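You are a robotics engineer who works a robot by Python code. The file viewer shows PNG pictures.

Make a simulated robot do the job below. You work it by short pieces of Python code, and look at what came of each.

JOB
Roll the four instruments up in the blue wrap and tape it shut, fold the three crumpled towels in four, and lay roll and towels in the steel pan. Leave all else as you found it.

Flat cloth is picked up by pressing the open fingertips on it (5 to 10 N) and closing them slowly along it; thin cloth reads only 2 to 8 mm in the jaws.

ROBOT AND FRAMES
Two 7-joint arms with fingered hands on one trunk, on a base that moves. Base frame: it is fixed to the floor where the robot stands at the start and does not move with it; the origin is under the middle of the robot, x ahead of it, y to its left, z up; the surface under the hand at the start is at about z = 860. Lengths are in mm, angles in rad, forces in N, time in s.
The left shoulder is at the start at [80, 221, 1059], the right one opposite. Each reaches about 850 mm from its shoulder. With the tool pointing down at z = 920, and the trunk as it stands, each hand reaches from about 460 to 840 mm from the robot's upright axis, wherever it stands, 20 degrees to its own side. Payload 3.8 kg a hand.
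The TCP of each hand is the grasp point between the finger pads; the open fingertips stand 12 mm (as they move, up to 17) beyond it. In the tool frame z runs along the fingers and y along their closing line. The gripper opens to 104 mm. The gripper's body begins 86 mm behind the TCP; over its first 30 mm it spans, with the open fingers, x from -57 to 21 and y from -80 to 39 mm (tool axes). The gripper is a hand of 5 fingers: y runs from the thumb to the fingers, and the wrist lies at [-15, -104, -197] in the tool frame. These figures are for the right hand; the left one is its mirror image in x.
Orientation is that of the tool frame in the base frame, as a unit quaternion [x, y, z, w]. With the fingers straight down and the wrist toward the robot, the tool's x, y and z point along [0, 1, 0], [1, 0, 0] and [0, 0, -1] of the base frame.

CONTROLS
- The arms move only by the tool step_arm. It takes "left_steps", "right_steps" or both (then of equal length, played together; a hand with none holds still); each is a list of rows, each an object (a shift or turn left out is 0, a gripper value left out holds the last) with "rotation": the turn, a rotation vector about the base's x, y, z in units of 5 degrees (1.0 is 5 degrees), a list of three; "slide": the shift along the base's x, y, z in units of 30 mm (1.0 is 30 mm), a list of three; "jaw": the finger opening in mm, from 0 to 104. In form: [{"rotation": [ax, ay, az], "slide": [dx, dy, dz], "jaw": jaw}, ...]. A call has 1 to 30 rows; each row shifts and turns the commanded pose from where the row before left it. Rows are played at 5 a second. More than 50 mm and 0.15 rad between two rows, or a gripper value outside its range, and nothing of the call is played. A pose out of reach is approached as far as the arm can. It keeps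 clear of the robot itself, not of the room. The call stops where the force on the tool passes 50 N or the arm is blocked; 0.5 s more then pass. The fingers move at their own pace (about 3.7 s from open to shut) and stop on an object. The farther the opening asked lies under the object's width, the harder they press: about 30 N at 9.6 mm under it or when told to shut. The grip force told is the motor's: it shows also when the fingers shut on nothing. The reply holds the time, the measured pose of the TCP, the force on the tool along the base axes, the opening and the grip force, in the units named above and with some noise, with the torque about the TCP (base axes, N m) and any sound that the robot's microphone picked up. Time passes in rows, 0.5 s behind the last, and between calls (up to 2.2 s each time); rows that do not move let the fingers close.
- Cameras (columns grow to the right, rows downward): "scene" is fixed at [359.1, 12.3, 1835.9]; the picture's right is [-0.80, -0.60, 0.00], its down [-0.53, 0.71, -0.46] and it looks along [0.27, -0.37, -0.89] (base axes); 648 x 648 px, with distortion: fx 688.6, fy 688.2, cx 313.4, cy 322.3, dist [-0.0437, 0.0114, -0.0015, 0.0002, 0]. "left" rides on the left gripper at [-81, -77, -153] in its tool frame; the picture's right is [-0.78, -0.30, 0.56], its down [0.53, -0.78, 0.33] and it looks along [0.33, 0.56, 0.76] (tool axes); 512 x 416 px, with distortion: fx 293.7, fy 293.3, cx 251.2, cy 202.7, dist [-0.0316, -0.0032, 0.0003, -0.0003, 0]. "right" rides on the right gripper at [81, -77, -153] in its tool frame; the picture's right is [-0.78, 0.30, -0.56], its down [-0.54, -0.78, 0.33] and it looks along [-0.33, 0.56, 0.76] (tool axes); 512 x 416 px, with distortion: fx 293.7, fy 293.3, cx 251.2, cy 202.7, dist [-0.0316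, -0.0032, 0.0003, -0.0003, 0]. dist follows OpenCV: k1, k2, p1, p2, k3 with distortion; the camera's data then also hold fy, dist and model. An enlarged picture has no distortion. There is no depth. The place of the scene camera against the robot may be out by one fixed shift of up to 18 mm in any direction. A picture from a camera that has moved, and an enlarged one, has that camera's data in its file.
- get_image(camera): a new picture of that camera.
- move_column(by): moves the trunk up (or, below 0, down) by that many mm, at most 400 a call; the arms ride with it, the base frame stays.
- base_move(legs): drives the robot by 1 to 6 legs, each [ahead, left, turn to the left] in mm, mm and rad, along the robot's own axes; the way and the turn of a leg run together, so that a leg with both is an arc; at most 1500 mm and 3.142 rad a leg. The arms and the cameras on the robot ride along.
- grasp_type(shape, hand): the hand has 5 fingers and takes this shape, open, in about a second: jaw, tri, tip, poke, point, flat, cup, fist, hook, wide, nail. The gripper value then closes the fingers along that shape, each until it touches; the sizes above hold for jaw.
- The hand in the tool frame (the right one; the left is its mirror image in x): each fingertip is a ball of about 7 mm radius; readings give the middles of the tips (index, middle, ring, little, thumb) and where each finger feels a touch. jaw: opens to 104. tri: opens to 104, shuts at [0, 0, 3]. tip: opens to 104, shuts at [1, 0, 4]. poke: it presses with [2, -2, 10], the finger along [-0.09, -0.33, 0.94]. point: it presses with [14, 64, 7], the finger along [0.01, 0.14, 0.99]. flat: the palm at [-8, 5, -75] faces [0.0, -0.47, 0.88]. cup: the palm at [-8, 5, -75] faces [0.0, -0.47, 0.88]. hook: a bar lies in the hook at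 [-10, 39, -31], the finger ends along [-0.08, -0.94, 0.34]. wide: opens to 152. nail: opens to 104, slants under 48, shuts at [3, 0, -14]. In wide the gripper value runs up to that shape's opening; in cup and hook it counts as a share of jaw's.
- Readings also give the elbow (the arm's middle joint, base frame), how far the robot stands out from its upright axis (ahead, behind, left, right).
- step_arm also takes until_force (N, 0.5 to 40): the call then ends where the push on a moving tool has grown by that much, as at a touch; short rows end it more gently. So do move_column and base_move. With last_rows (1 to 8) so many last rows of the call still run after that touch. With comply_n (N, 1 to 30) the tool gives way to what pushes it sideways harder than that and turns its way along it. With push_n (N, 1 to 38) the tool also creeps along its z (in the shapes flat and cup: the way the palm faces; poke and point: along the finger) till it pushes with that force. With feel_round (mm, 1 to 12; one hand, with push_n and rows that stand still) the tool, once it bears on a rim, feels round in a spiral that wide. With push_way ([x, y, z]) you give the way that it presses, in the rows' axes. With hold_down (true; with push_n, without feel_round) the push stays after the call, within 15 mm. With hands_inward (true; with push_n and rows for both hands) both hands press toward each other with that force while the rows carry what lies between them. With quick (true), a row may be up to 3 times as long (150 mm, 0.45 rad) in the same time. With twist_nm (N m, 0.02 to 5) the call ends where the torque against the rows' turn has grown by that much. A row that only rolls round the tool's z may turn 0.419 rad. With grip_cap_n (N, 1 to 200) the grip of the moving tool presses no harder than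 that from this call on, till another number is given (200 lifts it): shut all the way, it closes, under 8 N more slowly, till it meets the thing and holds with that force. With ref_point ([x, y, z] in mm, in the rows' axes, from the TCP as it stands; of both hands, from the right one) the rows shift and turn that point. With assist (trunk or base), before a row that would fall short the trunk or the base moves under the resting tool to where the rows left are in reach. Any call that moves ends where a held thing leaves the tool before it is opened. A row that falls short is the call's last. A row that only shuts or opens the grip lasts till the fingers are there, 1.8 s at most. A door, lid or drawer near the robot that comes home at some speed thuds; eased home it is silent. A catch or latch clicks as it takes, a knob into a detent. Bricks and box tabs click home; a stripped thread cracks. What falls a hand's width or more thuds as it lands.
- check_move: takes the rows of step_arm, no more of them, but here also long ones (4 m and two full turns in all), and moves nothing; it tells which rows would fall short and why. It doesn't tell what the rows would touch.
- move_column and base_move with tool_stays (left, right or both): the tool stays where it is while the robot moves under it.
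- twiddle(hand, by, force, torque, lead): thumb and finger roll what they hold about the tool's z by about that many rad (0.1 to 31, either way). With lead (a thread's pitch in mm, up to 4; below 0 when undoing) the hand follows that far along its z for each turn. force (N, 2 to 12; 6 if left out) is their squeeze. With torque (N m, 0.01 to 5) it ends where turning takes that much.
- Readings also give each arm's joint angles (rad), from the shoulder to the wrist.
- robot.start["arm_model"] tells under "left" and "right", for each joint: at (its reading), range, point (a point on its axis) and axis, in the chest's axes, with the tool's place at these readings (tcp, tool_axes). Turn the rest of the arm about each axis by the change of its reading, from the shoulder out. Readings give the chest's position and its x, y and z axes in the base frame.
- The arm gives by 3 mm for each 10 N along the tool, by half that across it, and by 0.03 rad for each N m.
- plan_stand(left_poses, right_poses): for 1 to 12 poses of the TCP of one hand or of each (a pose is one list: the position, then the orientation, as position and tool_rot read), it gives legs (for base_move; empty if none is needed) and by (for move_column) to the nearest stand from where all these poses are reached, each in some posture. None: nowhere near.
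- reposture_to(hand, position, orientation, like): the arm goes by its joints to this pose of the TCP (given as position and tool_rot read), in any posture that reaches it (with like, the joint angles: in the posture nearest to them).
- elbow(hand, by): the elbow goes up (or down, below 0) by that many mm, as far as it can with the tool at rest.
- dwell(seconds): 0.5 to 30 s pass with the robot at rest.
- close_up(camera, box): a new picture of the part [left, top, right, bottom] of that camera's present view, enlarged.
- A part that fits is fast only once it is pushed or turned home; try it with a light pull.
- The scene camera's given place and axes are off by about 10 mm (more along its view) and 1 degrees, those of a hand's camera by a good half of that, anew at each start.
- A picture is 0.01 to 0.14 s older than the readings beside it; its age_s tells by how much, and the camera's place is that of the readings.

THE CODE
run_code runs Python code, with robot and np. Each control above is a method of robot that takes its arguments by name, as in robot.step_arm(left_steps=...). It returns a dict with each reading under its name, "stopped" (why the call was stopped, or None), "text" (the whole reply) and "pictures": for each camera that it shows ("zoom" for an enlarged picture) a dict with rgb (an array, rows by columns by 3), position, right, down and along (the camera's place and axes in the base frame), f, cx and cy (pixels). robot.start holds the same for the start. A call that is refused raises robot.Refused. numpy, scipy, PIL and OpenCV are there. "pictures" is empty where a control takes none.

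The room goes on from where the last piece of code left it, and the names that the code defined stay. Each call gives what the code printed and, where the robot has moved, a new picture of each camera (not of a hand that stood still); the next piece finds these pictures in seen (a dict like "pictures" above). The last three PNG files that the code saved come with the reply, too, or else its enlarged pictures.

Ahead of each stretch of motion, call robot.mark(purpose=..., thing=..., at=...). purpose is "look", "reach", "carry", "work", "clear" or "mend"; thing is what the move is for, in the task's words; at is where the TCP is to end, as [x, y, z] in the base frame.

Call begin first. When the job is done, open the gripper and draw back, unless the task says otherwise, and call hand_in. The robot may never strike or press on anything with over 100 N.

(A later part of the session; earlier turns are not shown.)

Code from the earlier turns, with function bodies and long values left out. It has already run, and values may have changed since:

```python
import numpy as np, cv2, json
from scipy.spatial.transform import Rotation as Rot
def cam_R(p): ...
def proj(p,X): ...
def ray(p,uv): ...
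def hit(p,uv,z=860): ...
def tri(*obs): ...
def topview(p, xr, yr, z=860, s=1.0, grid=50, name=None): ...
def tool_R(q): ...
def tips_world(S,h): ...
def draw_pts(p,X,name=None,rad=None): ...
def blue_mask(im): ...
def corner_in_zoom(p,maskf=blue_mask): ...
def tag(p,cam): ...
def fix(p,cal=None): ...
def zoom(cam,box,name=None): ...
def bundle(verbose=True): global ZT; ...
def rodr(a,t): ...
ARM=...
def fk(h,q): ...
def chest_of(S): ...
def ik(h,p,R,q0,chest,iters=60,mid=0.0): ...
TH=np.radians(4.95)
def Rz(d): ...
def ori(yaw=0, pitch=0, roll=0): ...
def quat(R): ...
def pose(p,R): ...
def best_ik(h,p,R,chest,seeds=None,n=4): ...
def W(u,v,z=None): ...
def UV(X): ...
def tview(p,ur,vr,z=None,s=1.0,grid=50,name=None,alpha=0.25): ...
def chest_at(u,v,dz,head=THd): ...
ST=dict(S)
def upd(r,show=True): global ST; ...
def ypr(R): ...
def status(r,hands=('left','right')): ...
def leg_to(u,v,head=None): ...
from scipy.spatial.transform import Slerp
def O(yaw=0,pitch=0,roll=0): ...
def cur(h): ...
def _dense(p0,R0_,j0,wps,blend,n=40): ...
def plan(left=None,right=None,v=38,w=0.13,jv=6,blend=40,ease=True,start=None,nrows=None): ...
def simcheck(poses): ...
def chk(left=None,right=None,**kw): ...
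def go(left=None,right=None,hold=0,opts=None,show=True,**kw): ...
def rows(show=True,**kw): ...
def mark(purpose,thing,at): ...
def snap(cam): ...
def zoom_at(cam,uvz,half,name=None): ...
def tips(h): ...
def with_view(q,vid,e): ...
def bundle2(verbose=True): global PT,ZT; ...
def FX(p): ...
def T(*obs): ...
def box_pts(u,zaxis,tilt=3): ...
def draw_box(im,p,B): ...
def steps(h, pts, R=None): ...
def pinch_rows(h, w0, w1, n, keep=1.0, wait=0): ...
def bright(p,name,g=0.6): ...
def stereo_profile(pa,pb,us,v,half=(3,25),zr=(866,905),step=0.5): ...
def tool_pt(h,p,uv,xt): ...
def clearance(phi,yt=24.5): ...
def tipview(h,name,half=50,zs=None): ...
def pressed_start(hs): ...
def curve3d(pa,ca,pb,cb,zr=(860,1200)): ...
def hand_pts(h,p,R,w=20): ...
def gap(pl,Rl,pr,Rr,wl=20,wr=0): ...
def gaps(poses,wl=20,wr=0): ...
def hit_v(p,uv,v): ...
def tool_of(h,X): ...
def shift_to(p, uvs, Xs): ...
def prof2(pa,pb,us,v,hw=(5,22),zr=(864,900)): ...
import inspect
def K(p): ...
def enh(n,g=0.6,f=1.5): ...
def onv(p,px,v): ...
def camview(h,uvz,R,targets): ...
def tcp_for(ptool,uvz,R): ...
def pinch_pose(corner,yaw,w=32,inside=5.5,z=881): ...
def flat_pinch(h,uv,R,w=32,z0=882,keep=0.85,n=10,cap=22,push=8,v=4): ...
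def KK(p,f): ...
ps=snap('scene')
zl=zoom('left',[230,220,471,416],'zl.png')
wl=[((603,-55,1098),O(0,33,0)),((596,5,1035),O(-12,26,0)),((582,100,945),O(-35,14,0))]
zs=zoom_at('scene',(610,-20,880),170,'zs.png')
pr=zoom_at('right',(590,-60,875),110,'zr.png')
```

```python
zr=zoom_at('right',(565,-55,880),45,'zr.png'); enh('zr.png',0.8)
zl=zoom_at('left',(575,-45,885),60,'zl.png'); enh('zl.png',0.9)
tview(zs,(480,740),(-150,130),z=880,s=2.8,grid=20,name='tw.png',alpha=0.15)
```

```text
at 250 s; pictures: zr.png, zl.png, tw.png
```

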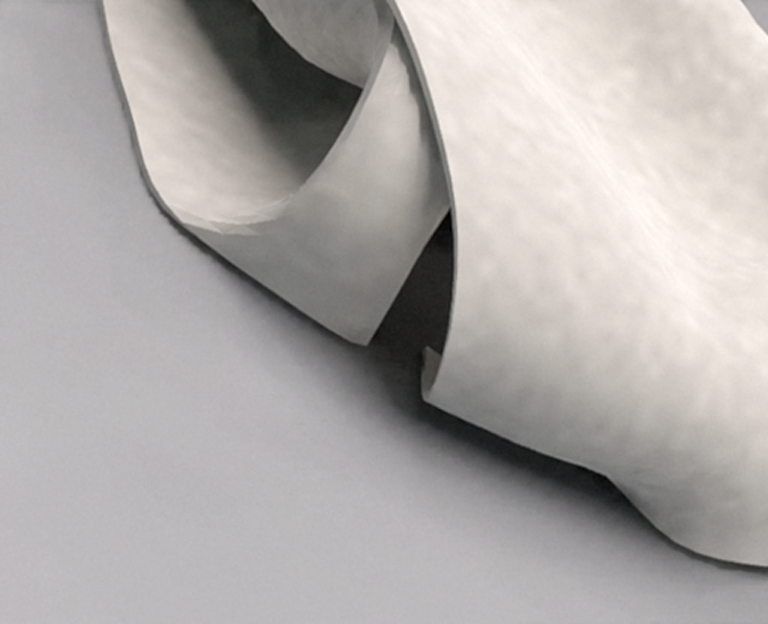

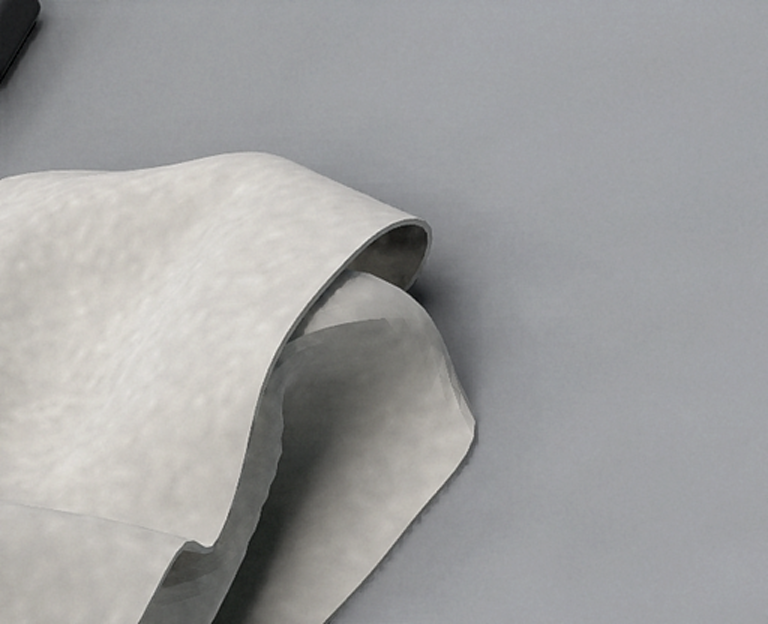

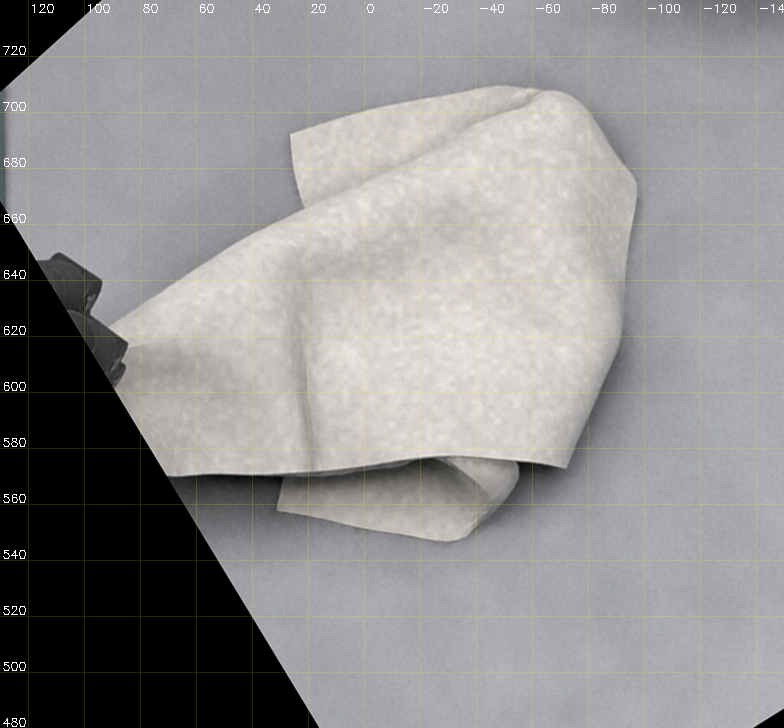

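```python
def Oh(psi,tau,spin=0):
    # right hand 'handshake': z toward yaw psi tilted down by tau, x (index side) up
    a=np.radians(psi)+TH; t=np.radians(tau)
    z=np.array([np.cos(a)*np.cos(t),np.sin(a)*np.cos(t),-np.sin(t)]); y=np.array([np.sin(a),-np.cos(a),0]); x=np.cross(y,z)
    return np.stack([x,y,z],1)@Rot.from_rotvec([0,0,np.radians(spin)]).as_matrix()
print(Oh(0,40).round(2), ypr(Oh(0,40)), ARM['right']['rg'].round(2).tolist() if hasattr(ARM['right']['rg'],'round') else ARM['right']['rg'])
ch=chest_of(ST); qR=np.array(ST['right_joint angles']); qL=np.array(ST['left_joint angles'])
for v in [-120,-250,-330]:
    for psi in [0,20,40]:
        for tau in [10,35]:
            b=best_ik('right',W(560,v,950),Oh(psi,tau),ch,seeds=[qR],n=1)
            print(v,psi,tau,round(b[0],2),b[1].round(2),UV(b[2][3]).round())
for v in [-90,-220,-300]:
    for yaw in [10,30,45]:
        b=best_ik('left',W(610,v,1160),O(yaw,30,0),ch,seeds=[qL],n=1); print('L',v,yaw,round(b[0],2),b[1].round(2),UV(b[2][3]).round())
```

```text
[[ 0.64  0.09  0.76]
 [ 0.06 -1.    0.07]
 [ 0.77  0.   -0.64]] [-90.  -0.  50.] [[-1.15, 2.97], [-0.4, 2.57], [-2.57, 2.57], [0.03, 2.51], [-2.86, 2.86], [-2.01, 2.01], [-3.0, 3.0]]
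-120 0 10 -80.95 [ 0.27 -0.4  -0.86  1.03 -1.41 -1.51  3.  ] [ 156. -315. 1071.]
-120 0 35 -9.99 [ 0.68 -0.4  -1.23  0.82 -0.53 -1.77  3.  ] [ 239. -310. 1122.]
-120 20 10 0.15 [ 0.3  -0.25 -1.    1.03  1.77  1.28  0.04] [ 164. -354. 1056.]
-120 20 35 0.13 [ 0.33 -0.27 -0.93  1.22 -0.98 -1.41  2.59] [ 174. -348. 1062.]
-120 40 10 0.32 [ 0.12 -0.08 -0.83  1.33  1.69  0.78 -0.1 ] [ 123. -404. 1033.]
-120 40 35 0.29 [ 0.19 -0.11 -0.83  1.49 -0.86 -1.05  2.27] [ 143. -394. 1039.]
-250 0 10 0.22 [ 0.18 -0.18 -0.78  1.19  1.69  1.44  0.01] [ 140. -376. 1042.]
-250 0 35 0.18 [ 0.2  -0.22 -0.71  1.39 -1.13 -1.54  2.61] [ 146. -367. 1046.]
-250 20 10 0.36 [-0.02 -0.04 -0.66  1.49  1.63  0.96 -0.1 ] [  85. -421. 1026.]
-250 20 35 0.32 [ 0.04 -0.08 -0.65  1.66 -1.02 -1.19  2.33] [ 102. -408. 1029.]
-250 40 10 0.01 [-0.27 -0.39 -0.12  1.64  0.49  0.05  0.57] [  25. -335. 1052.]
-250 40 35 0.4 [-0.07 -0.   -0.5   1.81 -0.7  -0.83  1.92] [  74. -435. 1025.]
-330 0 10 0.32 [ 0.01 -0.09 -0.58  1.43  1.61  1.24 -0.06] [  96. -408. 1028.]
-330 0 35 0.29 [ 0.07 -0.11 -0.56  1.61 -1.12 -1.41  2.49] [ 113. -402. 1031.]
-330 20 10 0.44 [-0.15  0.04 -0.47  1.65  1.65  0.77 -0.13] [  51. -448. 1025.]
-330 20 35 0.5 [-0.02  0.1  -0.55  1.82 -0.87 -1.13  2.27] [  86. -463. 1025.]
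-330 40 10 0.22 [-0.27 -0.18 -0.07  1.73  0.04 -0.03  1.23] [  20. -395. 1034.]
-330 40 35 0.59 [-0.06  0.3  -0.47  1.92 -0.49 -0.84  2.  ] [  77. -523. 1034.]
L -90 10 0.43 [ 0.5   0.3  -0.49  2.08 -0.23 -1.44  0.67] [ 225.   66. 1079.]
L -90 30 0.38 [ 0.53  0.06 -0.53  1.92 -0.66 -1.63  0.78] [ 239.   -5. 1077.]
L -90 45 0.26 [ 0.57 -0.14 -0.5   1.74 -0.96 -1.71  0.86] [ 245.  -61. 1088.]
L -220 10 0.46 [ 1.65  0.4  -1.75  1.85  0.42 -1.55  1.74] [ 351.   79. 1331.]
L -220 30 0.24 [ 0.7  -0.16 -0.76  1.61 -0.76 -1.74  0.97] [ 268.  -75. 1111.]
L -220 45 0.13 [ 1.83 -0.05 -1.97  1.36  0.91 -1.88  2.1 ] [ 356.  -49. 1377.]
L -300 10 0.43 [ 1.67  0.13 -1.76  1.63  0.48 -1.58  1.77] [ 364.    1. 1336.]
L -300 30 0.2 [ 1.69 -0.11 -1.8   1.32  0.64 -1.81  1.91] [ 357.  -69. 1341.]
L -300 45 0.08 [ 1.66 -0.31 -1.81  0.98  0.71 -1.93  1.94] [ 340. -123. 1330.]
at 250 s; pictures: none, as the robot has not moved
```

```python
wl=[((590,40,1075),O(-15,26,0)),((605,-200,1150),O(20,30,0))]
wr=[((470,-285,972),O(-5,12,30),48),((455,-285,975),Oh(20,24),56)]
out,poses=plan(left=wl,right=wr,v=25,w=0.13,blend=50); print(gaps(poses,2,56)); chk(left=wl,right=wr,v=25,w=0.13,blend=50)
```

```text
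[319, 318, 317, 316, 299, 280, 260, 239, 216, 190, 166, 145, 130, 122, 122, 108, 99, 100, 103]
 sim left err 0.0 margin 0.04 q [ 1.36  0.37 -1.49  1.81  0.2  -1.78  1.61] elbow [ 348.   70. 1258.]
 sim right err 0.0 margin 0.29 q [-0.43 -0.   -0.63  2.02 -1.36 -0.98  2.54] elbow [ -31. -431. 1043.]
 rows 18
every row is in reach
left fingertips at the last pose, as now bent (base frame): [[633.0, -147.0, 1151.0], [625.0, -134.0, 1151.0], [611.0, -121.0, 1152.0], [601.0, -109.0, 1163.0], [619.0, -149.0, 1148.0]]
right fingertips at the last pose, as now bent (base frame): [[493.0, -263.0, 979.0], [486.0, -267.0, 964.0], [477.0, -271.0, 949.0], [463.0, -280.0, 942.0], [470.0, -221.0, 974.0]]
at 250 s; pictures: scene
```

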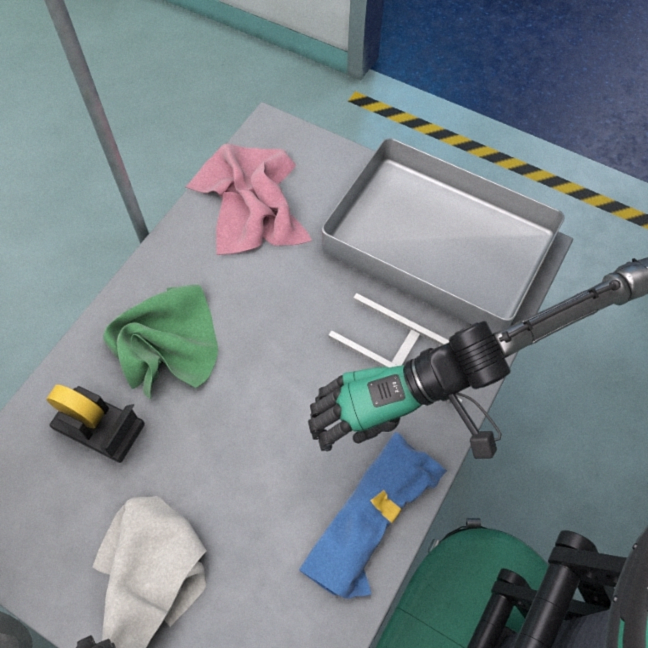

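```python
wl=[((595,45,1075),O(-15,26,0)),((628,-195,1150),O(16,32,0))]
wr=[((484,-278,970),O(-5,12,30),48),((490,-275,968),Oh(20,24),56)]
chk(left=wl,right=wr,v=25,w=0.13,blend=50)
mark('work','white towel',(628,-195,1150))
r=go(left=wl,right=wr,v=25,w=0.13,blend=50,hold=3)
zs=zoom_at('scene',(620,-190,920),140,'zs.png')
pr=snap('right'); bright(pr,'r.png',0.8)
```

```text
sim left err 0.0 margin 0.05 q [ 1.33  0.41 -1.47  1.79  0.14 -1.66  1.55] elbow [ 343.   81. 1252.]
 sim right err 0.0 margin 0.35 q [-0.31 -0.05 -0.61  1.9  -1.32 -0.97  2.53] elbow [   2. -419. 1034.]
 rows 18
every row is in reach
left fingertips at the last pose, as now bent (base frame): [[656.0, -140.0, 1152.0], [648.0, -127.0, 1151.0], [635.0, -114.0, 1152.0], [625.0, -101.0, 1163.0], [641.0, -142.0, 1148.0]]
right fingertips at the last pose, as now bent (base frame): [[527.0, -250.0, 972.0], [521.0, -254.0, 957.0], [512.0, -259.0, 943.0], [497.0, -267.0, 935.0], [504.0, -209.0, 967.0]]
t 254.4 stopped: None
  left uvz [ 628.4 -195.2 1149.9] ypr [15.8 31.9 -0. ] F [0.6, 0.1, -0.6] w 2.7 gf 22.4 q [ 1.74  0.37 -1.9   1.79  0.47 -1.55  1.88]
  right uvz [ 490.2 -275.4  967.8] ypr [-70.    0.2  65.8] F [-0.3, -0.7, -1.1] w 55.0 gf 0.0 q [-0.21  0.08 -0.71  1.91 -1.22 -1.12  2.57]
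  extra {'left_mean force': [0.4, 0.21, -0.69], 'right_mean force': [-0.38, -0.55, -1.32], "left joints allow a turn about the tool's z of": [1.396, -1.571], "right joints allow a turn about the tool's z of": [0.175, -6.283]}
at 255 s; pictures: scene, right, left, zs.png, r.png
```

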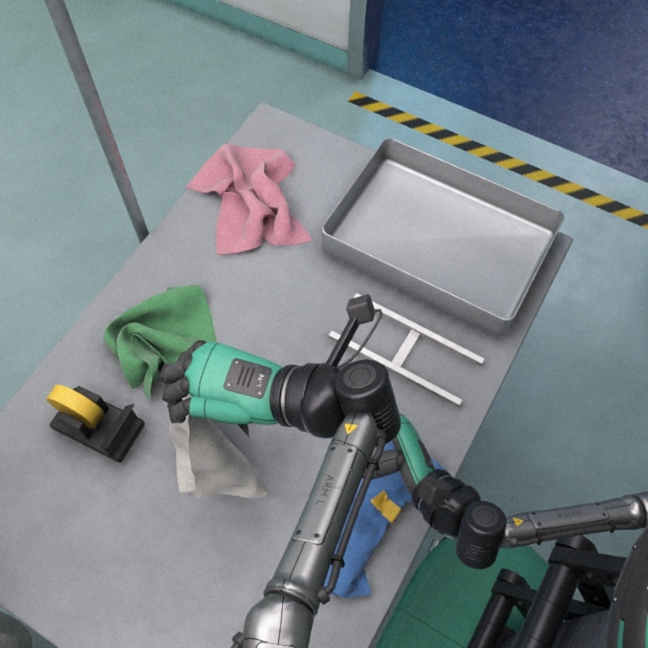

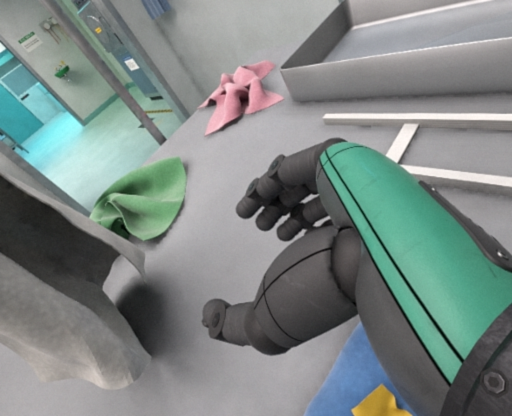

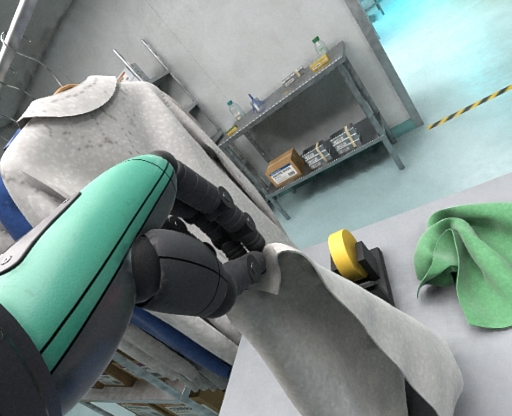

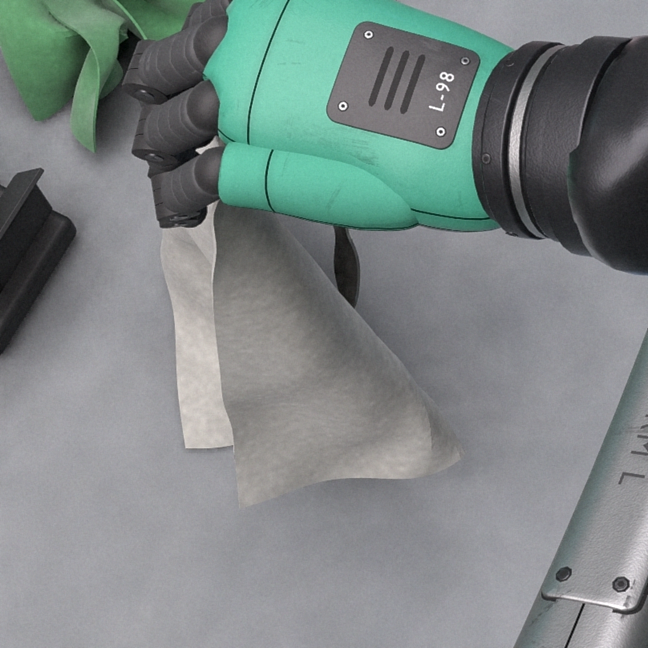

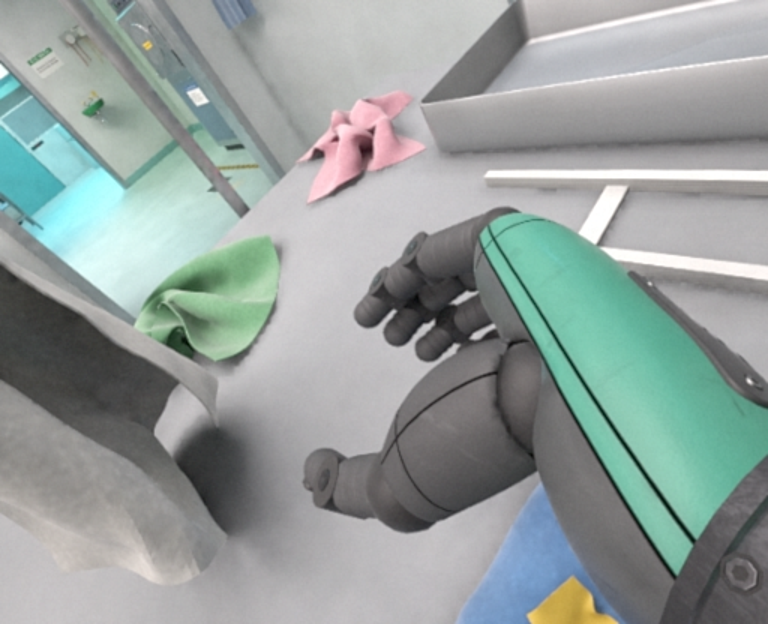

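```python
zr=zoom('right',[40,190,200,320],'zr.png'); enh('zr.png',0.7)
zs=zoom('scene',[195,385,303,493],'zs.png'); enh('zs.png',0.6,1.2)
zl=zoom('left',[300,270,480,416],'zl.png'); enh('zl.png',0.7)
```

```text
at 257 s; pictures: zr.png, zs.png, zl.png
```

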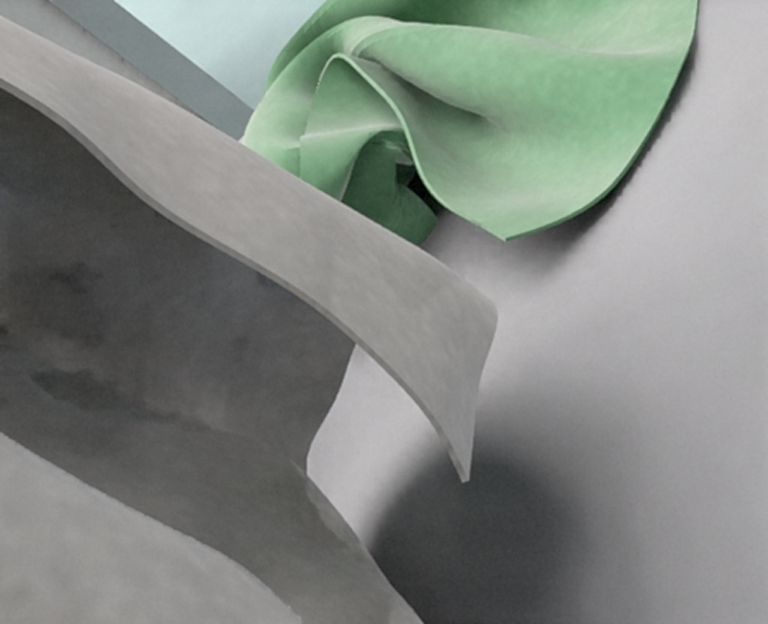

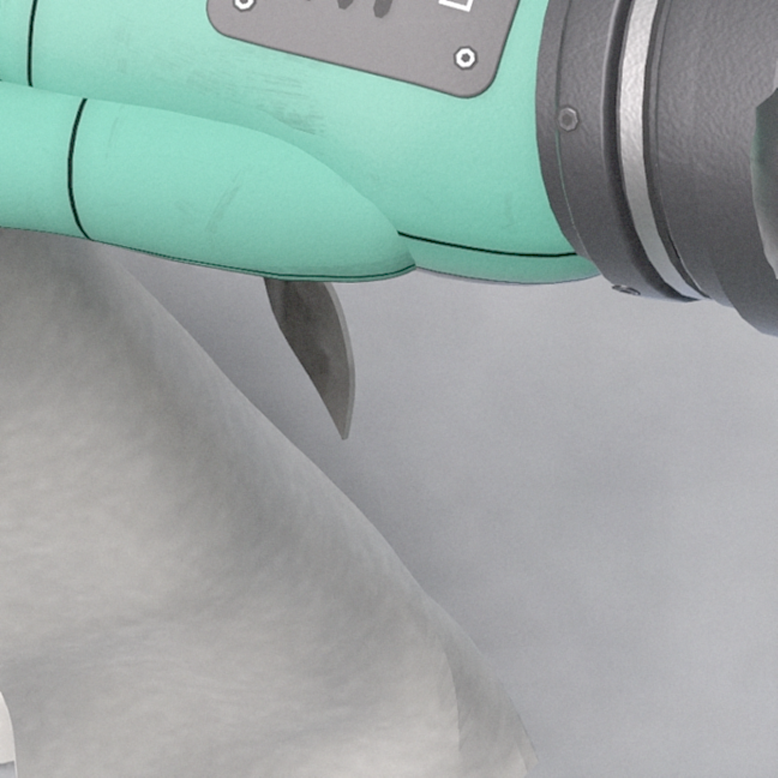

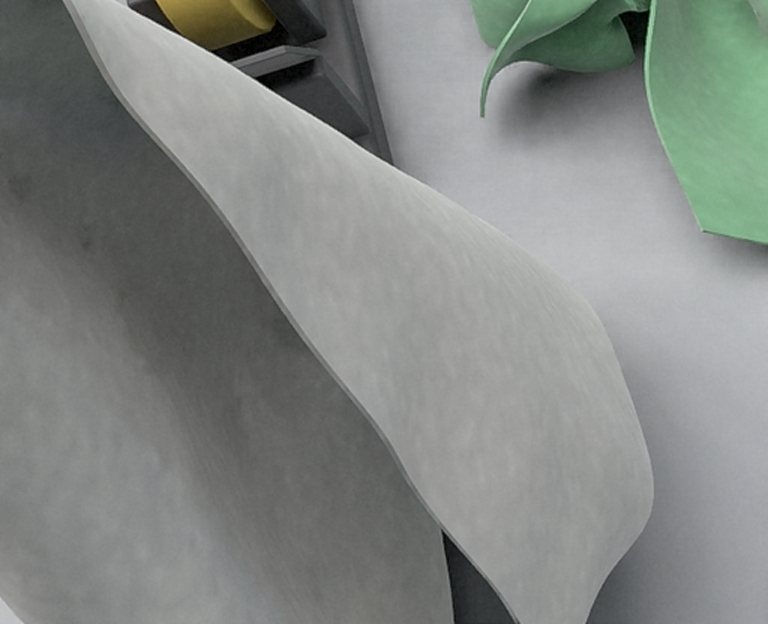

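```python
print('corner',T((zr,K((467,481))),(zs,KK((345,439),1.2))))
ve=[K(p) for p in [(465,480),(445,440),(415,400),(357,343),(300,295),(230,255),(150,205),(80,143),(0,83)]]
print('vertical edge (scene)',curve3d(zs,[KK(p,1.2) for p in [(351,410),(354,375),(350,340),(340,305),(330,285)]],zr,ve,zr=(900,1100)))
print('vertical edge (left)',curve3d(zl,[K(p) for p in [(518,620),(480,570),(440,525),(390,450),(330,375),(260,280)]],zr,ve,zr=(900,1130)))
be=[K(p) for p in [(468,480),(475,420),(482,375),(497,325),(485,300)]]
print('bottom edge (scene)',curve3d(zs,[KK(p,1.2) for p in [(330,410),(310,375),(285,340),(268,300)]],zr,be,zr=(880,1000)))
print('bottom edge (left)',curve3d(zl,[K(p) for p in [(587,620),(605,580),(640,535),(653,495)]],zr,be,zr=(880,1000)))
zs0=zoom_at('scene',(620,-190,920),140)
print('left wall bulge',T((pr,K((175,582))),(zs0,(462,457))), T((pr,K((62,568))),(zs0,(240,505))))
```

```text
corner (array([ 599.6, -210.9,  934.1]), array([2.6, 2.6]))
vertical edge (scene) [[ 600.5 -213.4  935.5    0.5]
 [ 601.4 -217.4  945.     0.3]
 [ 602.9 -220.2  956.     0.4]
 [ 605.2 -222.2  967.5    0.5]
 [ 607.  -222.9  974.5    0.3]]
vertical edge (left) [[ 612.4 -218.8  947.5    0. ]
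 [ 610.4 -222.7  975.5    0.2]
 [ 611.4 -222.5  991.5    0.2]
 [ 617.  -221.4 1008.     0. ]
 [ 616.  -224.2 1037.     0.5]
 [ 635.  -211.6 1036.    55.8]]
bottom edge (scene) [[ 605.2 -212.3  931.     2.3]
 [ 612.7 -216.4  930.     0.1]
 [ 621.4 -220.2  928.     0.1]
 [ 629.  -225.3  927.5    0.4]]
bottom edge (left) [[ 616.8 -228.2  936.5    0.1]
 [ 624.8 -232.3  934.     0.3]
 [ 631.  -241.8  939.     5.2]
 [ 641.3 -244.3  932.    14.3]]
left wall bulge (array([ 531.8, -166.7,  946. ]), array([0.1, 0.1])) (array([ 605.1, -111.4,  944. ]), array([9.4, 9.4]))
at 257 s; pictures: 557_zoom.png
```

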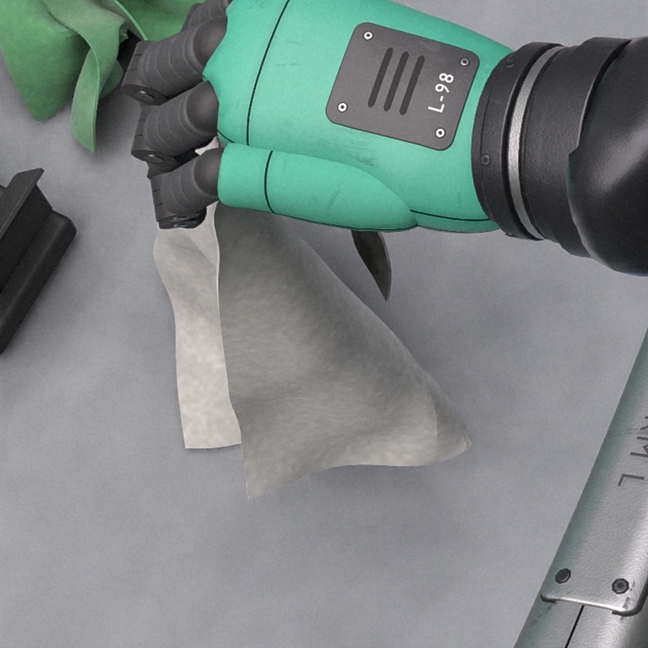

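```python
zr=zoom('right',[40,190,200,320],'zr.png'); enh('zr.png',0.7)
zs=zoom('scene',[195,385,303,493],'zs.png'); enh('zs.png',0.6,1.2)
zs_b=zoom('scene',[195,385,303,493]); print(np.abs(zs_b['rgb'].astype(int)-zs['rgb']).mean(), zs.get('age_s'))
```

```text
2.321594935985368 0.041
at 257 s; pictures: zr.png, zs.png
```

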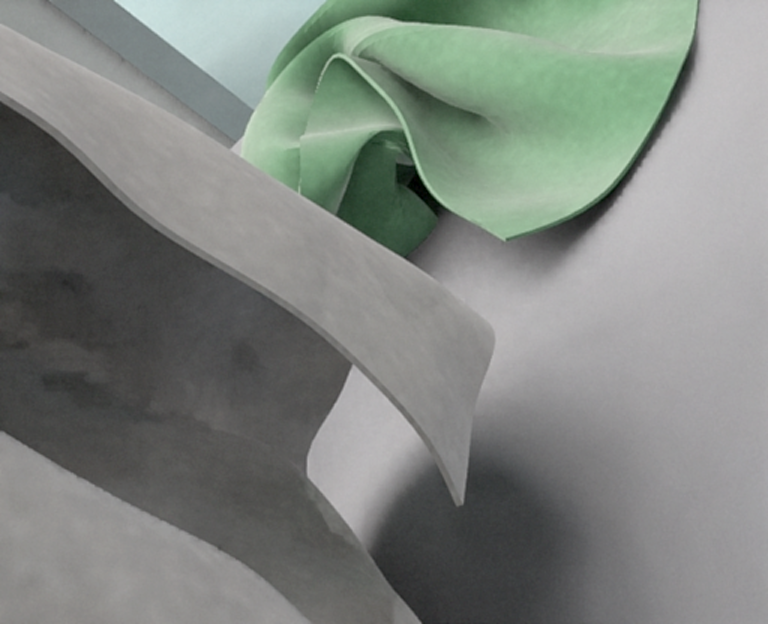

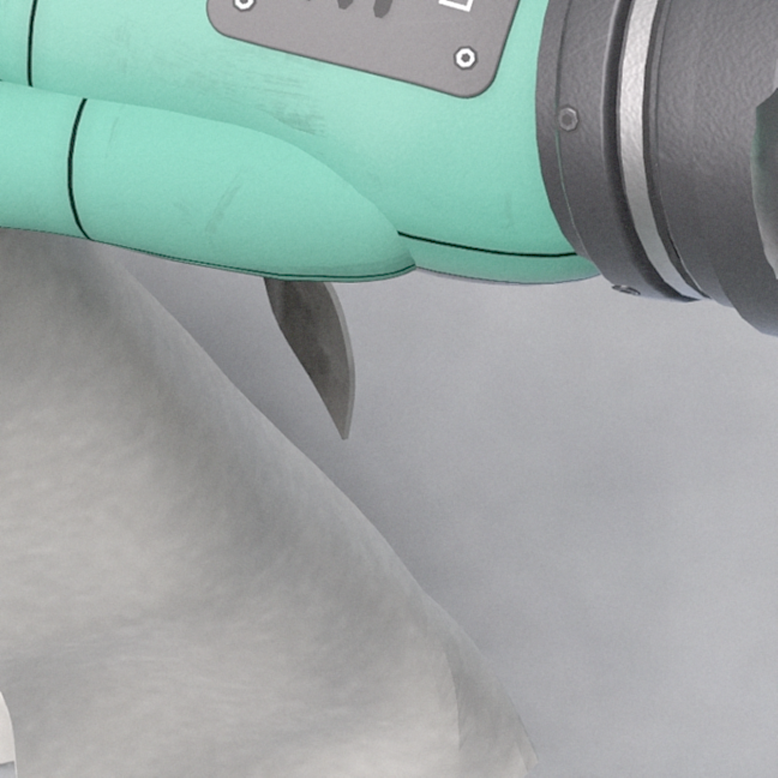

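```python
Rh=Oh(12,24)
mark('reach','white towel',(608,-220,947))
r=go(right=[((560,-232,950),Rh,46)],v=14,w=0.1,hold=8)
zr=zoom_at('right',(600,-215,945),50,'zr.png'); enh('zr.png',0.7)
zs=zoom('scene',[195,385,303,493],'zs.png'); enh('zs.png',0.6,1.2)
```

```text
t 260.4 stopped: None
  right uvz [ 559.8 -232.2  950.4] ypr [-78.   -0.1  65.9] F [-0.2, -0.3, -1.5] w 45.6 gf 0.2 q [ 0.15 -0.07 -0.82  1.48 -1.16 -1.33  2.75]
  extra {'left_mean force': [0.28, 0.31, -0.63], 'right_mean force': [-0.24, -0.3, -1.32], "right joints allow a turn about the tool's z of": [0.349, -4.014]}
at 260 s; pictures: scene, right, zr.png, zs.png
```

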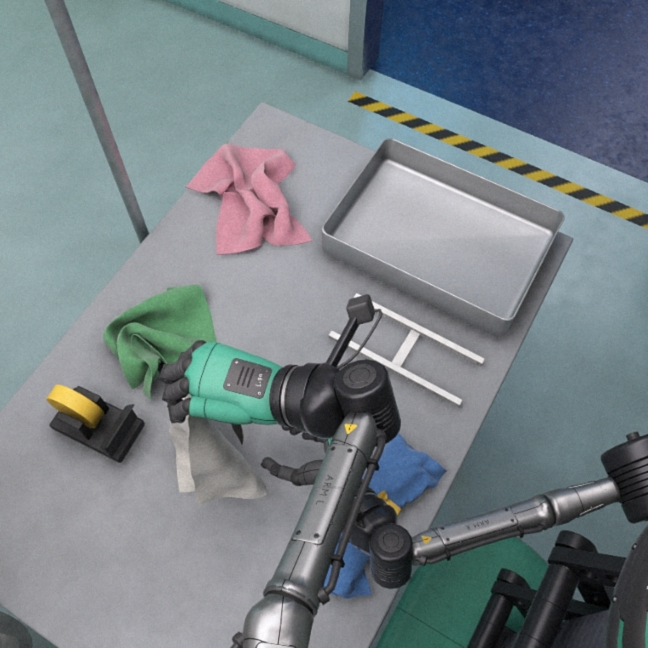

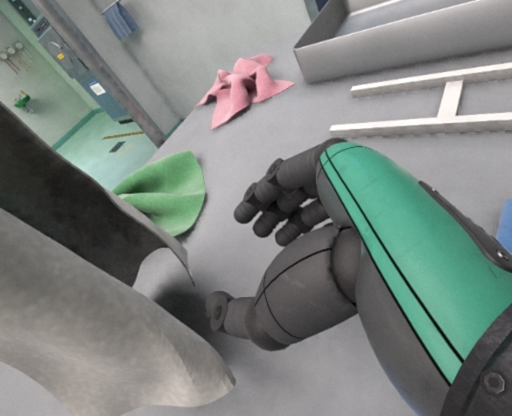

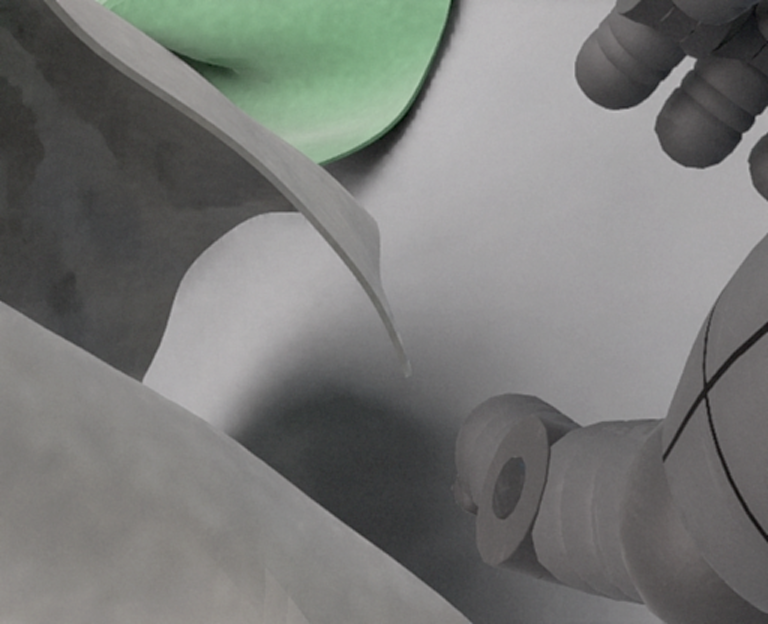

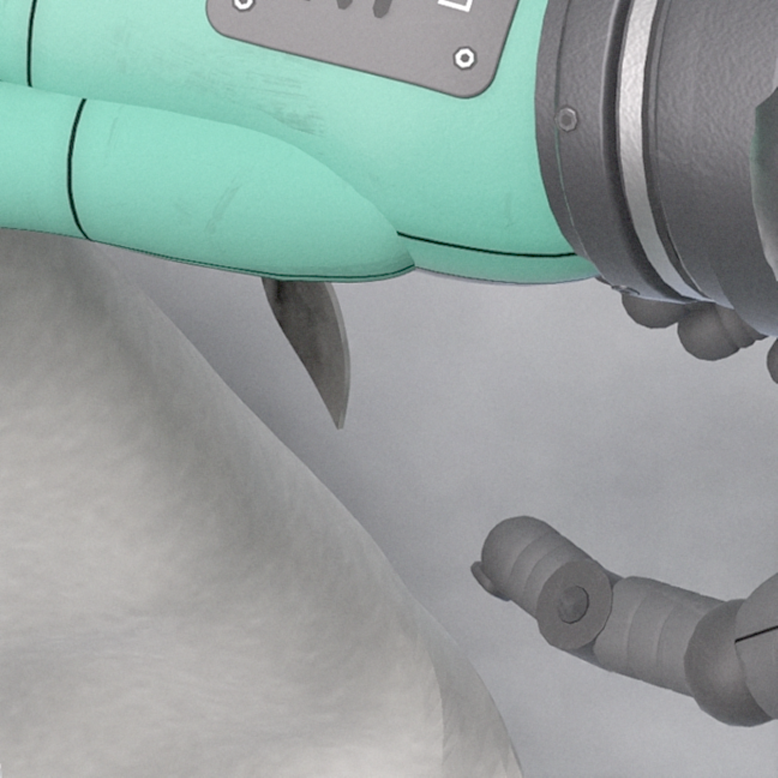

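```python
print('corner',T((zr,K((408,376))),(zs,KK((339,429),1.2))))
print('thumb',T((zr,K((505,445))),(zs,KK((522,556),1.2))),tips('right')[[0,1,4]])
ve=[K(p) for p in [(408,376),(385,325),(350,265),(300,208),(240,150),(170,100),(100,55),(50,0)]]
print('vertical edge (scene)',curve3d(zs,[KK(p,1.2) for p in [(346,400),(349,370),(345,335),(336,300)]],zr,ve,zr=(900,1100)))
```

```text
corner (array([ 601.2, -209.1,  932.3]), array([0.7, 0.7]))
thumb (array([ 552.6, -202.1,  955.5]), array([0.1, 0.1])) [[ 572.  -260.5  954.2]
 [ 565.1 -261.6  938.7]
 [ 556.  -201.7  949.1]]
vertical edge (scene) [[ 600.2 -212.7  944.     0.2]
 [ 600.5 -215.8  953.5    0.3]
 [ 601.5 -218.2  966.     0.3]
 [ 602.9 -219.7  980.     0.3]]
at 260 s; pictures: none, as the robot has not moved
```

```python
r=go(right=[((611,-221,947),Rh,42)],v=10,show=False)
r=rows(right_steps=[{'jaw':30.0},{'jaw':18.0},{'jaw':6.0},{'jaw':0.0},{},{},{}],grip_cap_n=18)
zr=zoom_at('right',(610,-220,947),45,'zr.png'); enh('zr.png',0.7)
print(np.array(ST['right_fingertips']).round(1).tolist())
```

```text
t 265.6 stopped: None
  right uvz [ 611.  -220.5  946.6] ypr [-77.7  -0.1  66. ] F [-0.2, -0.1, -1.2] w 1.6 gf 18.7 q [ 0.42 -0.05 -0.96  1.25 -0.94 -1.39  2.87]
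  extra {'left_mean force': [0.29, 0.2, -0.3], 'right_mean force': [-0.24, -0.19, -1.21], "right joints allow a turn about the tool's z of": [0.524, -3.84]}
[[4.8, 6.3, 4.1], [-11.5, 4.7, 2.7], [-28.1, 1.1, 0.8], [-42.2, 3.6, -11.1], [-0.3, -4.5, 0.7]]
at 266 s; pictures: scene, right, zr.png
```

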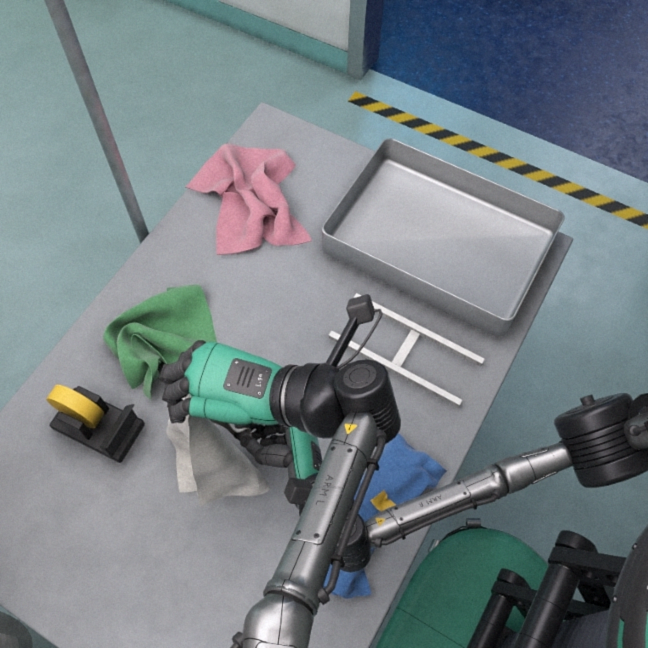

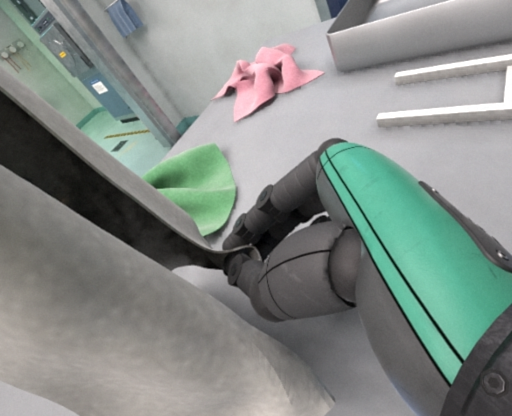

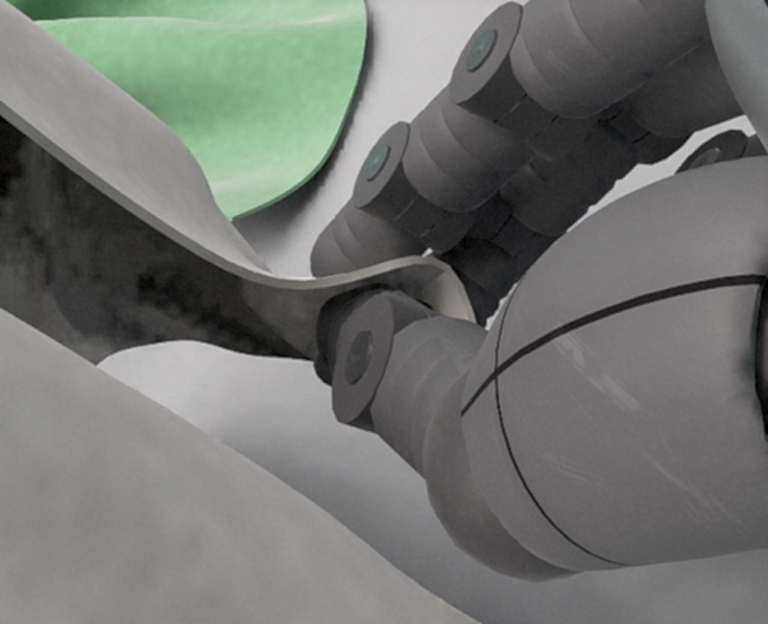

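```python
def Rmix(R0,R1,t): return Slerp([0,1],Rot.from_matrix(np.array([R0,R1])))(t).as_matrix()
L0,RL0=cur('left'); R0,RR0=cur('right'); L0=UV(L0); R0=UV(R0)
RLh=O(-40,28,0); RRh=O(12,32,-6)
m0=(L0+R0)/2; m1=np.array([510,-29,1128]); d0=L0-R0
wl=[];wr=[]
for t in [0.25,0.5,0.75,1.0]:
    a=np.radians(83*(1-t)); d=np.array([17*(1-t),203*np.cos(a),203*np.sin(a)])
    m=m0+(m1-m0)*np.array([t**1.3,t,1-(1-t)**2])
    wl.append((m+d/2,Rmix(RL0,RLh,t))); wr.append((m-d/2,Rmix(RR0,RRh,t)))
print(np.round([w[0] for w in wl]),np.round([w[0] for w in wr]))
out,poses=plan(left=wl,right=wr,v=22,w=0.11,blend=40); print(gaps(poses,2,2)); print(np.linalg.norm(poses['left'][0]-poses['right'][0],axis=1).round())
chk(left=wl,right=wr,v=22,w=0.11,blend=40)
```

```text
Traceback (most recent call last):
  File "code144", line 9, in <module>
    wl.append((m+d/2,Rmix(RL0,RLh,t))); wr.append((m-d/2,Rmix(RR0,RRh,t)))
                     ~~~~^^^^^^^^^^^
  File "code144", line 1, in Rmix
    def Rmix(R0,R1,t): return Slerp([0,1],Rot.from_matrix(np.array([R0,R1])))(t).as_matrix()
                                                          ~~~~~~~~^^^^^^^^^
ValueError: setting an array element with a sequence. The requested array has an inhomogeneous shape after 2 dimensions. The detected shape was (2, 3) + inhomogeneous part.
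at 266 s; pictures: none, as the robot has not moved
```

```python
import types
mine={'R0','L0','RL0','RR0','m0','m1','d0','K','k','k2','A','B','P1','P2','P3','P4','P5','R1','R2','th','z','p','w','v','d','m','a','t','n','b','c','ch','pts','im','L','f','h','s','r','ve','be','ca','cb','cr'}
for n_,f_ in list(globals().items()):
    if isinstance(f_,types.FunctionType):
        def names(co):
            s_=set(co.co_names)
            for c_ in co.co_consts:
                if isinstance(c_,types.CodeType): s_|=names(c_)
            return s_
        u_=names(f_.__code__)&mine
        if u_: print(n_,u_)
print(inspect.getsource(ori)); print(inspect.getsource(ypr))
```

```text
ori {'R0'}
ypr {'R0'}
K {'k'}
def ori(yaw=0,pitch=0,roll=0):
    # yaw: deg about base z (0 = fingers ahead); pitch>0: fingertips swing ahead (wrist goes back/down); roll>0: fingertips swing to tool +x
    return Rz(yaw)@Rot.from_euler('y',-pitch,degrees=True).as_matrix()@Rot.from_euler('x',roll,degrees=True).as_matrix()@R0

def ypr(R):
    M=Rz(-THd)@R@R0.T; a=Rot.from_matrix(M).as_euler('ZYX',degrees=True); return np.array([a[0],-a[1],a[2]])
at 266 s; pictures: none, as the robot has not moved
```

```python
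R0=np.array([[0,1,0],[1,0,0],[0,0,-1.]]); print(ypr(cur('left')[1]),ypr(cur('right')[1]))
def K(p): return (p[0]/1.5,p[1]/1.5)
def spread_plan(m1,RLh,RRh,D=203,yaw=0):
    Lp,RLa=cur('left'); Rp_,RRa=cur('right'); Lp=UV(Lp); Rp_=UV(Rp_)
    m0=(Lp+Rp_)/2; m1=np.array(m1,float); d0=Lp-Rp_; n0=np.linalg.norm(d0); e0=d0/n0; e1=np.array([-np.sin(np.radians(yaw)),np.cos(np.radians(yaw)),0])
    ang=np.arccos(e0@e1); wl=[];wr=[]
    for t in [0.25,0.5,0.75,1.0]:
        e=(np.sin((1-t)*ang)*e0+np.sin(t*ang)*e1)/np.sin(ang); d=e*(n0+(D-n0)*t)
        m=m0+(m1-m0)*np.array([t**1.3,t,1-(1-t)**2])
        wl.append((m+d/2,Rmix(RLa,RLh,t))); wr.append((m-d/2,Rmix(RRa,RRh,t)))
    return wl,wr
RLh=O(-40,28,0); RRh=O(12,32,-6)
wl,wr=spread_plan((510,-29,1128),RLh,RRh)
print(np.round([w[0] for w in wl]),np.round([w[0] for w in wr]))
out,poses=plan(left=wl,right=wr,v=22,w=0.11,blend=40); print(gaps(poses,2,2)); print(np.linalg.norm(poses['left'][0]-poses['right'][0],axis=1).round())
chk(left=wl,right=wr,v=22,w=0.11,blend=40)
```

```text
[15.82755277 32.04406098 -0.03312211] [-77.74640274  -0.08350335  65.9777307 ]
[[ 609. -115. 1173.]
 [ 581.  -42. 1175.]
 [ 547.   22. 1159.]
 [ 510.   72. 1128.]] [[ 594. -211.  993.]
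 [ 569. -195. 1041.]
 [ 541. -169. 1087.]
 [ 510. -130. 1128.]]
[79, 74, 66, 62, 60, 61, 65, 70, 67, 62, 60, 62, 67, 74, 83, 94, 107, 114]
[206. 204. 202. 202. 202. 202. 201. 201. 201. 201. 201. 201. 200. 200. 200. 200. 202. 203.]
 sim left err 0.0 margin 0.28 q [ 1.4   1.69 -1.59  2.04  2.38 -0.41 -0.99] elbow [  66.  286. 1318.]
 sim right err 0.0 margin 0.22 q [ 0.52  0.02 -1.02  2.   -0.49 -1.48  0.76] elbow [ 228. -431. 1070.]
 rows 17
every row is in reach
left fingertips at the last pose, as now bent (base frame): [[509.0, 105.0, 1129.0], [515.0, 118.0, 1129.0], [519.0, 137.0, 1130.0], [525.0, 152.0, 1141.0], [499.0, 116.0, 1126.0]]
right fingertips at the last pose, as now bent (base frame): [[525.0, -81.0, 1128.0], [528.0, -96.0, 1130.0], [527.0, -113.0, 1131.0], [525.0, -127.0, 1144.0], [516.0, -87.0, 1125.0]]
at 266 s; pictures: scene
```

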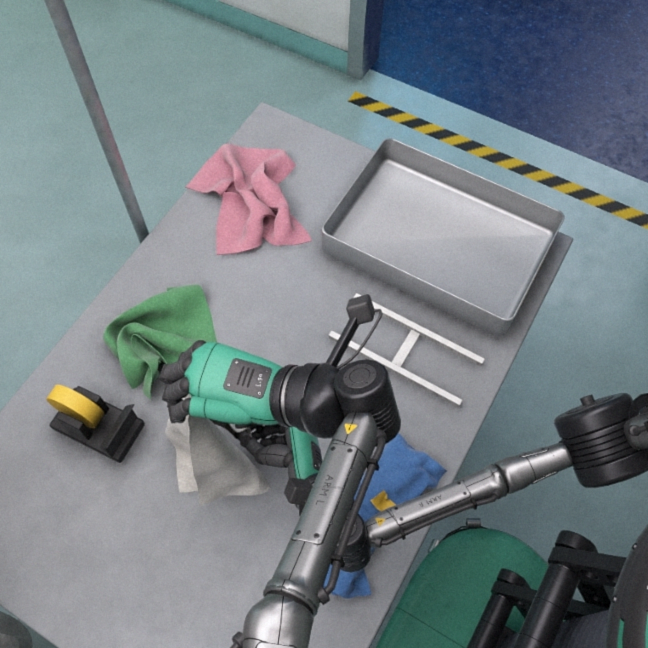

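```python
RLh=O(-30,18,0); RRh=O(14,32,-6)
wl,wr=spread_plan((515,-29,1130),RLh,RRh)
chk(left=wl,right=wr,v=22,w=0.11,blend=40)
mark('work','white towel',(515,-130,1130))
r=go(left=wl,right=wr,v=22,w=0.11,blend=40,hold=3)
zs=zoom('scene',[90,450,288,648],'zs.png')
```

```text
sim left err 0.0 margin 0.3 q [ 1.33  1.65 -1.43  2.11  1.63 -0.51 -0.11] elbow [  79.  286. 1320.]
 sim right err 0.0 margin 0.22 q [ 0.55  0.05 -1.01  2.01 -0.44 -1.46  0.75] elbow [ 235. -440. 1074.]
 rows 17
every row is in reach
left fingertips at the last pose, as now bent (base frame): [[515.0, 107.0, 1129.0], [520.0, 121.0, 1129.0], [521.0, 140.0, 1131.0], [526.0, 155.0, 1143.0], [504.0, 117.0, 1128.0]]
right fingertips at the last pose, as now bent (base frame): [[530.0, -80.0, 1130.0], [533.0, -95.0, 1131.0], [533.0, -113.0, 1133.0], [532.0, -126.0, 1146.0], [521.0, -87.0, 1127.0]]
t 269.9 stopped: None
  left uvz [ 514.7   72.4 1130.1] ypr [-29.8  17.9   0. ] F [0.4, -0.1, -0.4] w 2.3 gf 21.8 q [ 1.99  1.66 -2.06  2.12  1.58 -0.56 -0.1 ]
  right uvz [ 515.6 -130.9 1129.7] ypr [14.2 32.5 -6.2] F [0.1, -0.1, -0.9] w 0.0 gf 18.3 q [ 0.79  0.18 -1.19  2.01 -0.28 -1.54  0.99]
  extra {'left_mean force': [0.19, 0.0, -0.57], 'right_mean force': [0.0, 0.07, -0.7], "left joints allow a turn about the tool's z of": [2.967, -2.618], "right joints allow a turn about the tool's z of": [1.047, -4.363]}
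at 270 s; pictures: scene, right, left, zs.png
```

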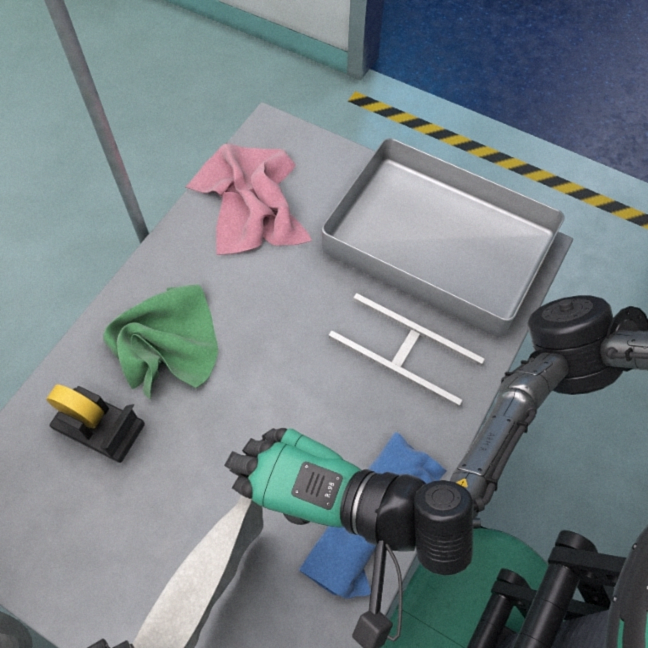

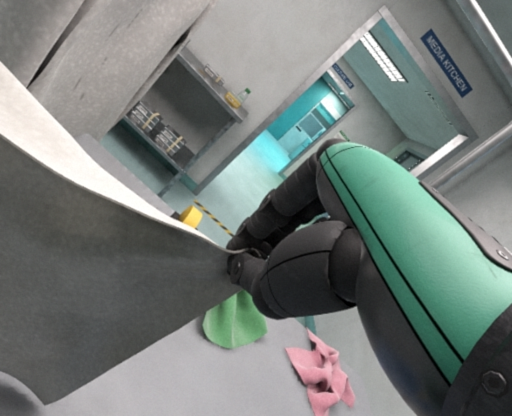

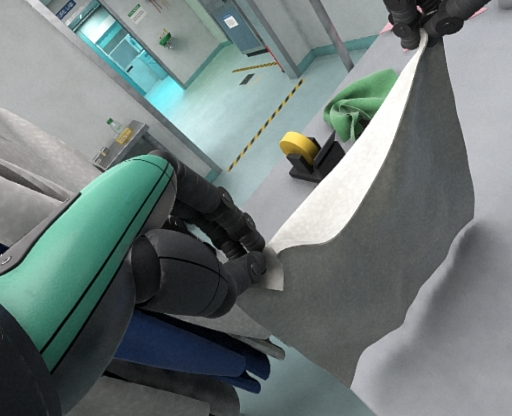

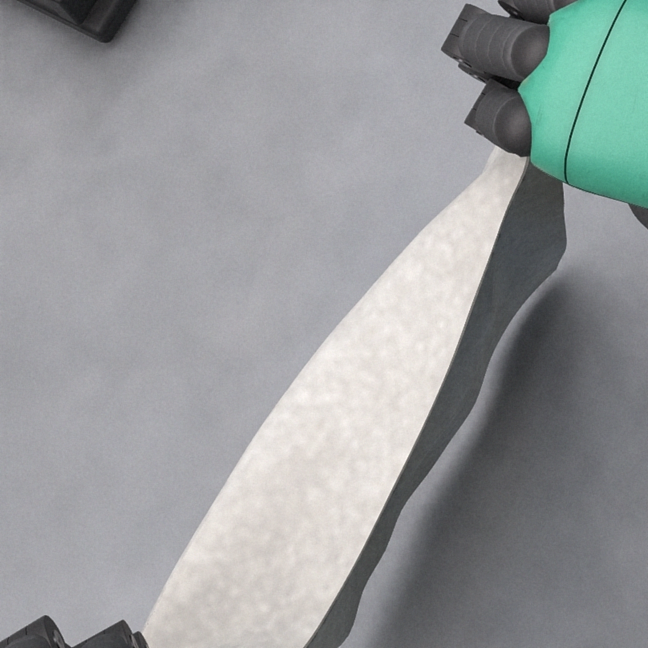

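```python
pl=snap('left'); pr=snap('right'); ps=snap('scene')
bright(pl,'l.png',0.8); bright(pr,'r.png',0.8)
zs=zoom('scene',[110,468,290,648],'zs.png')
```

```text
at 272 s; pictures: l.png, r.png, zs.png
```

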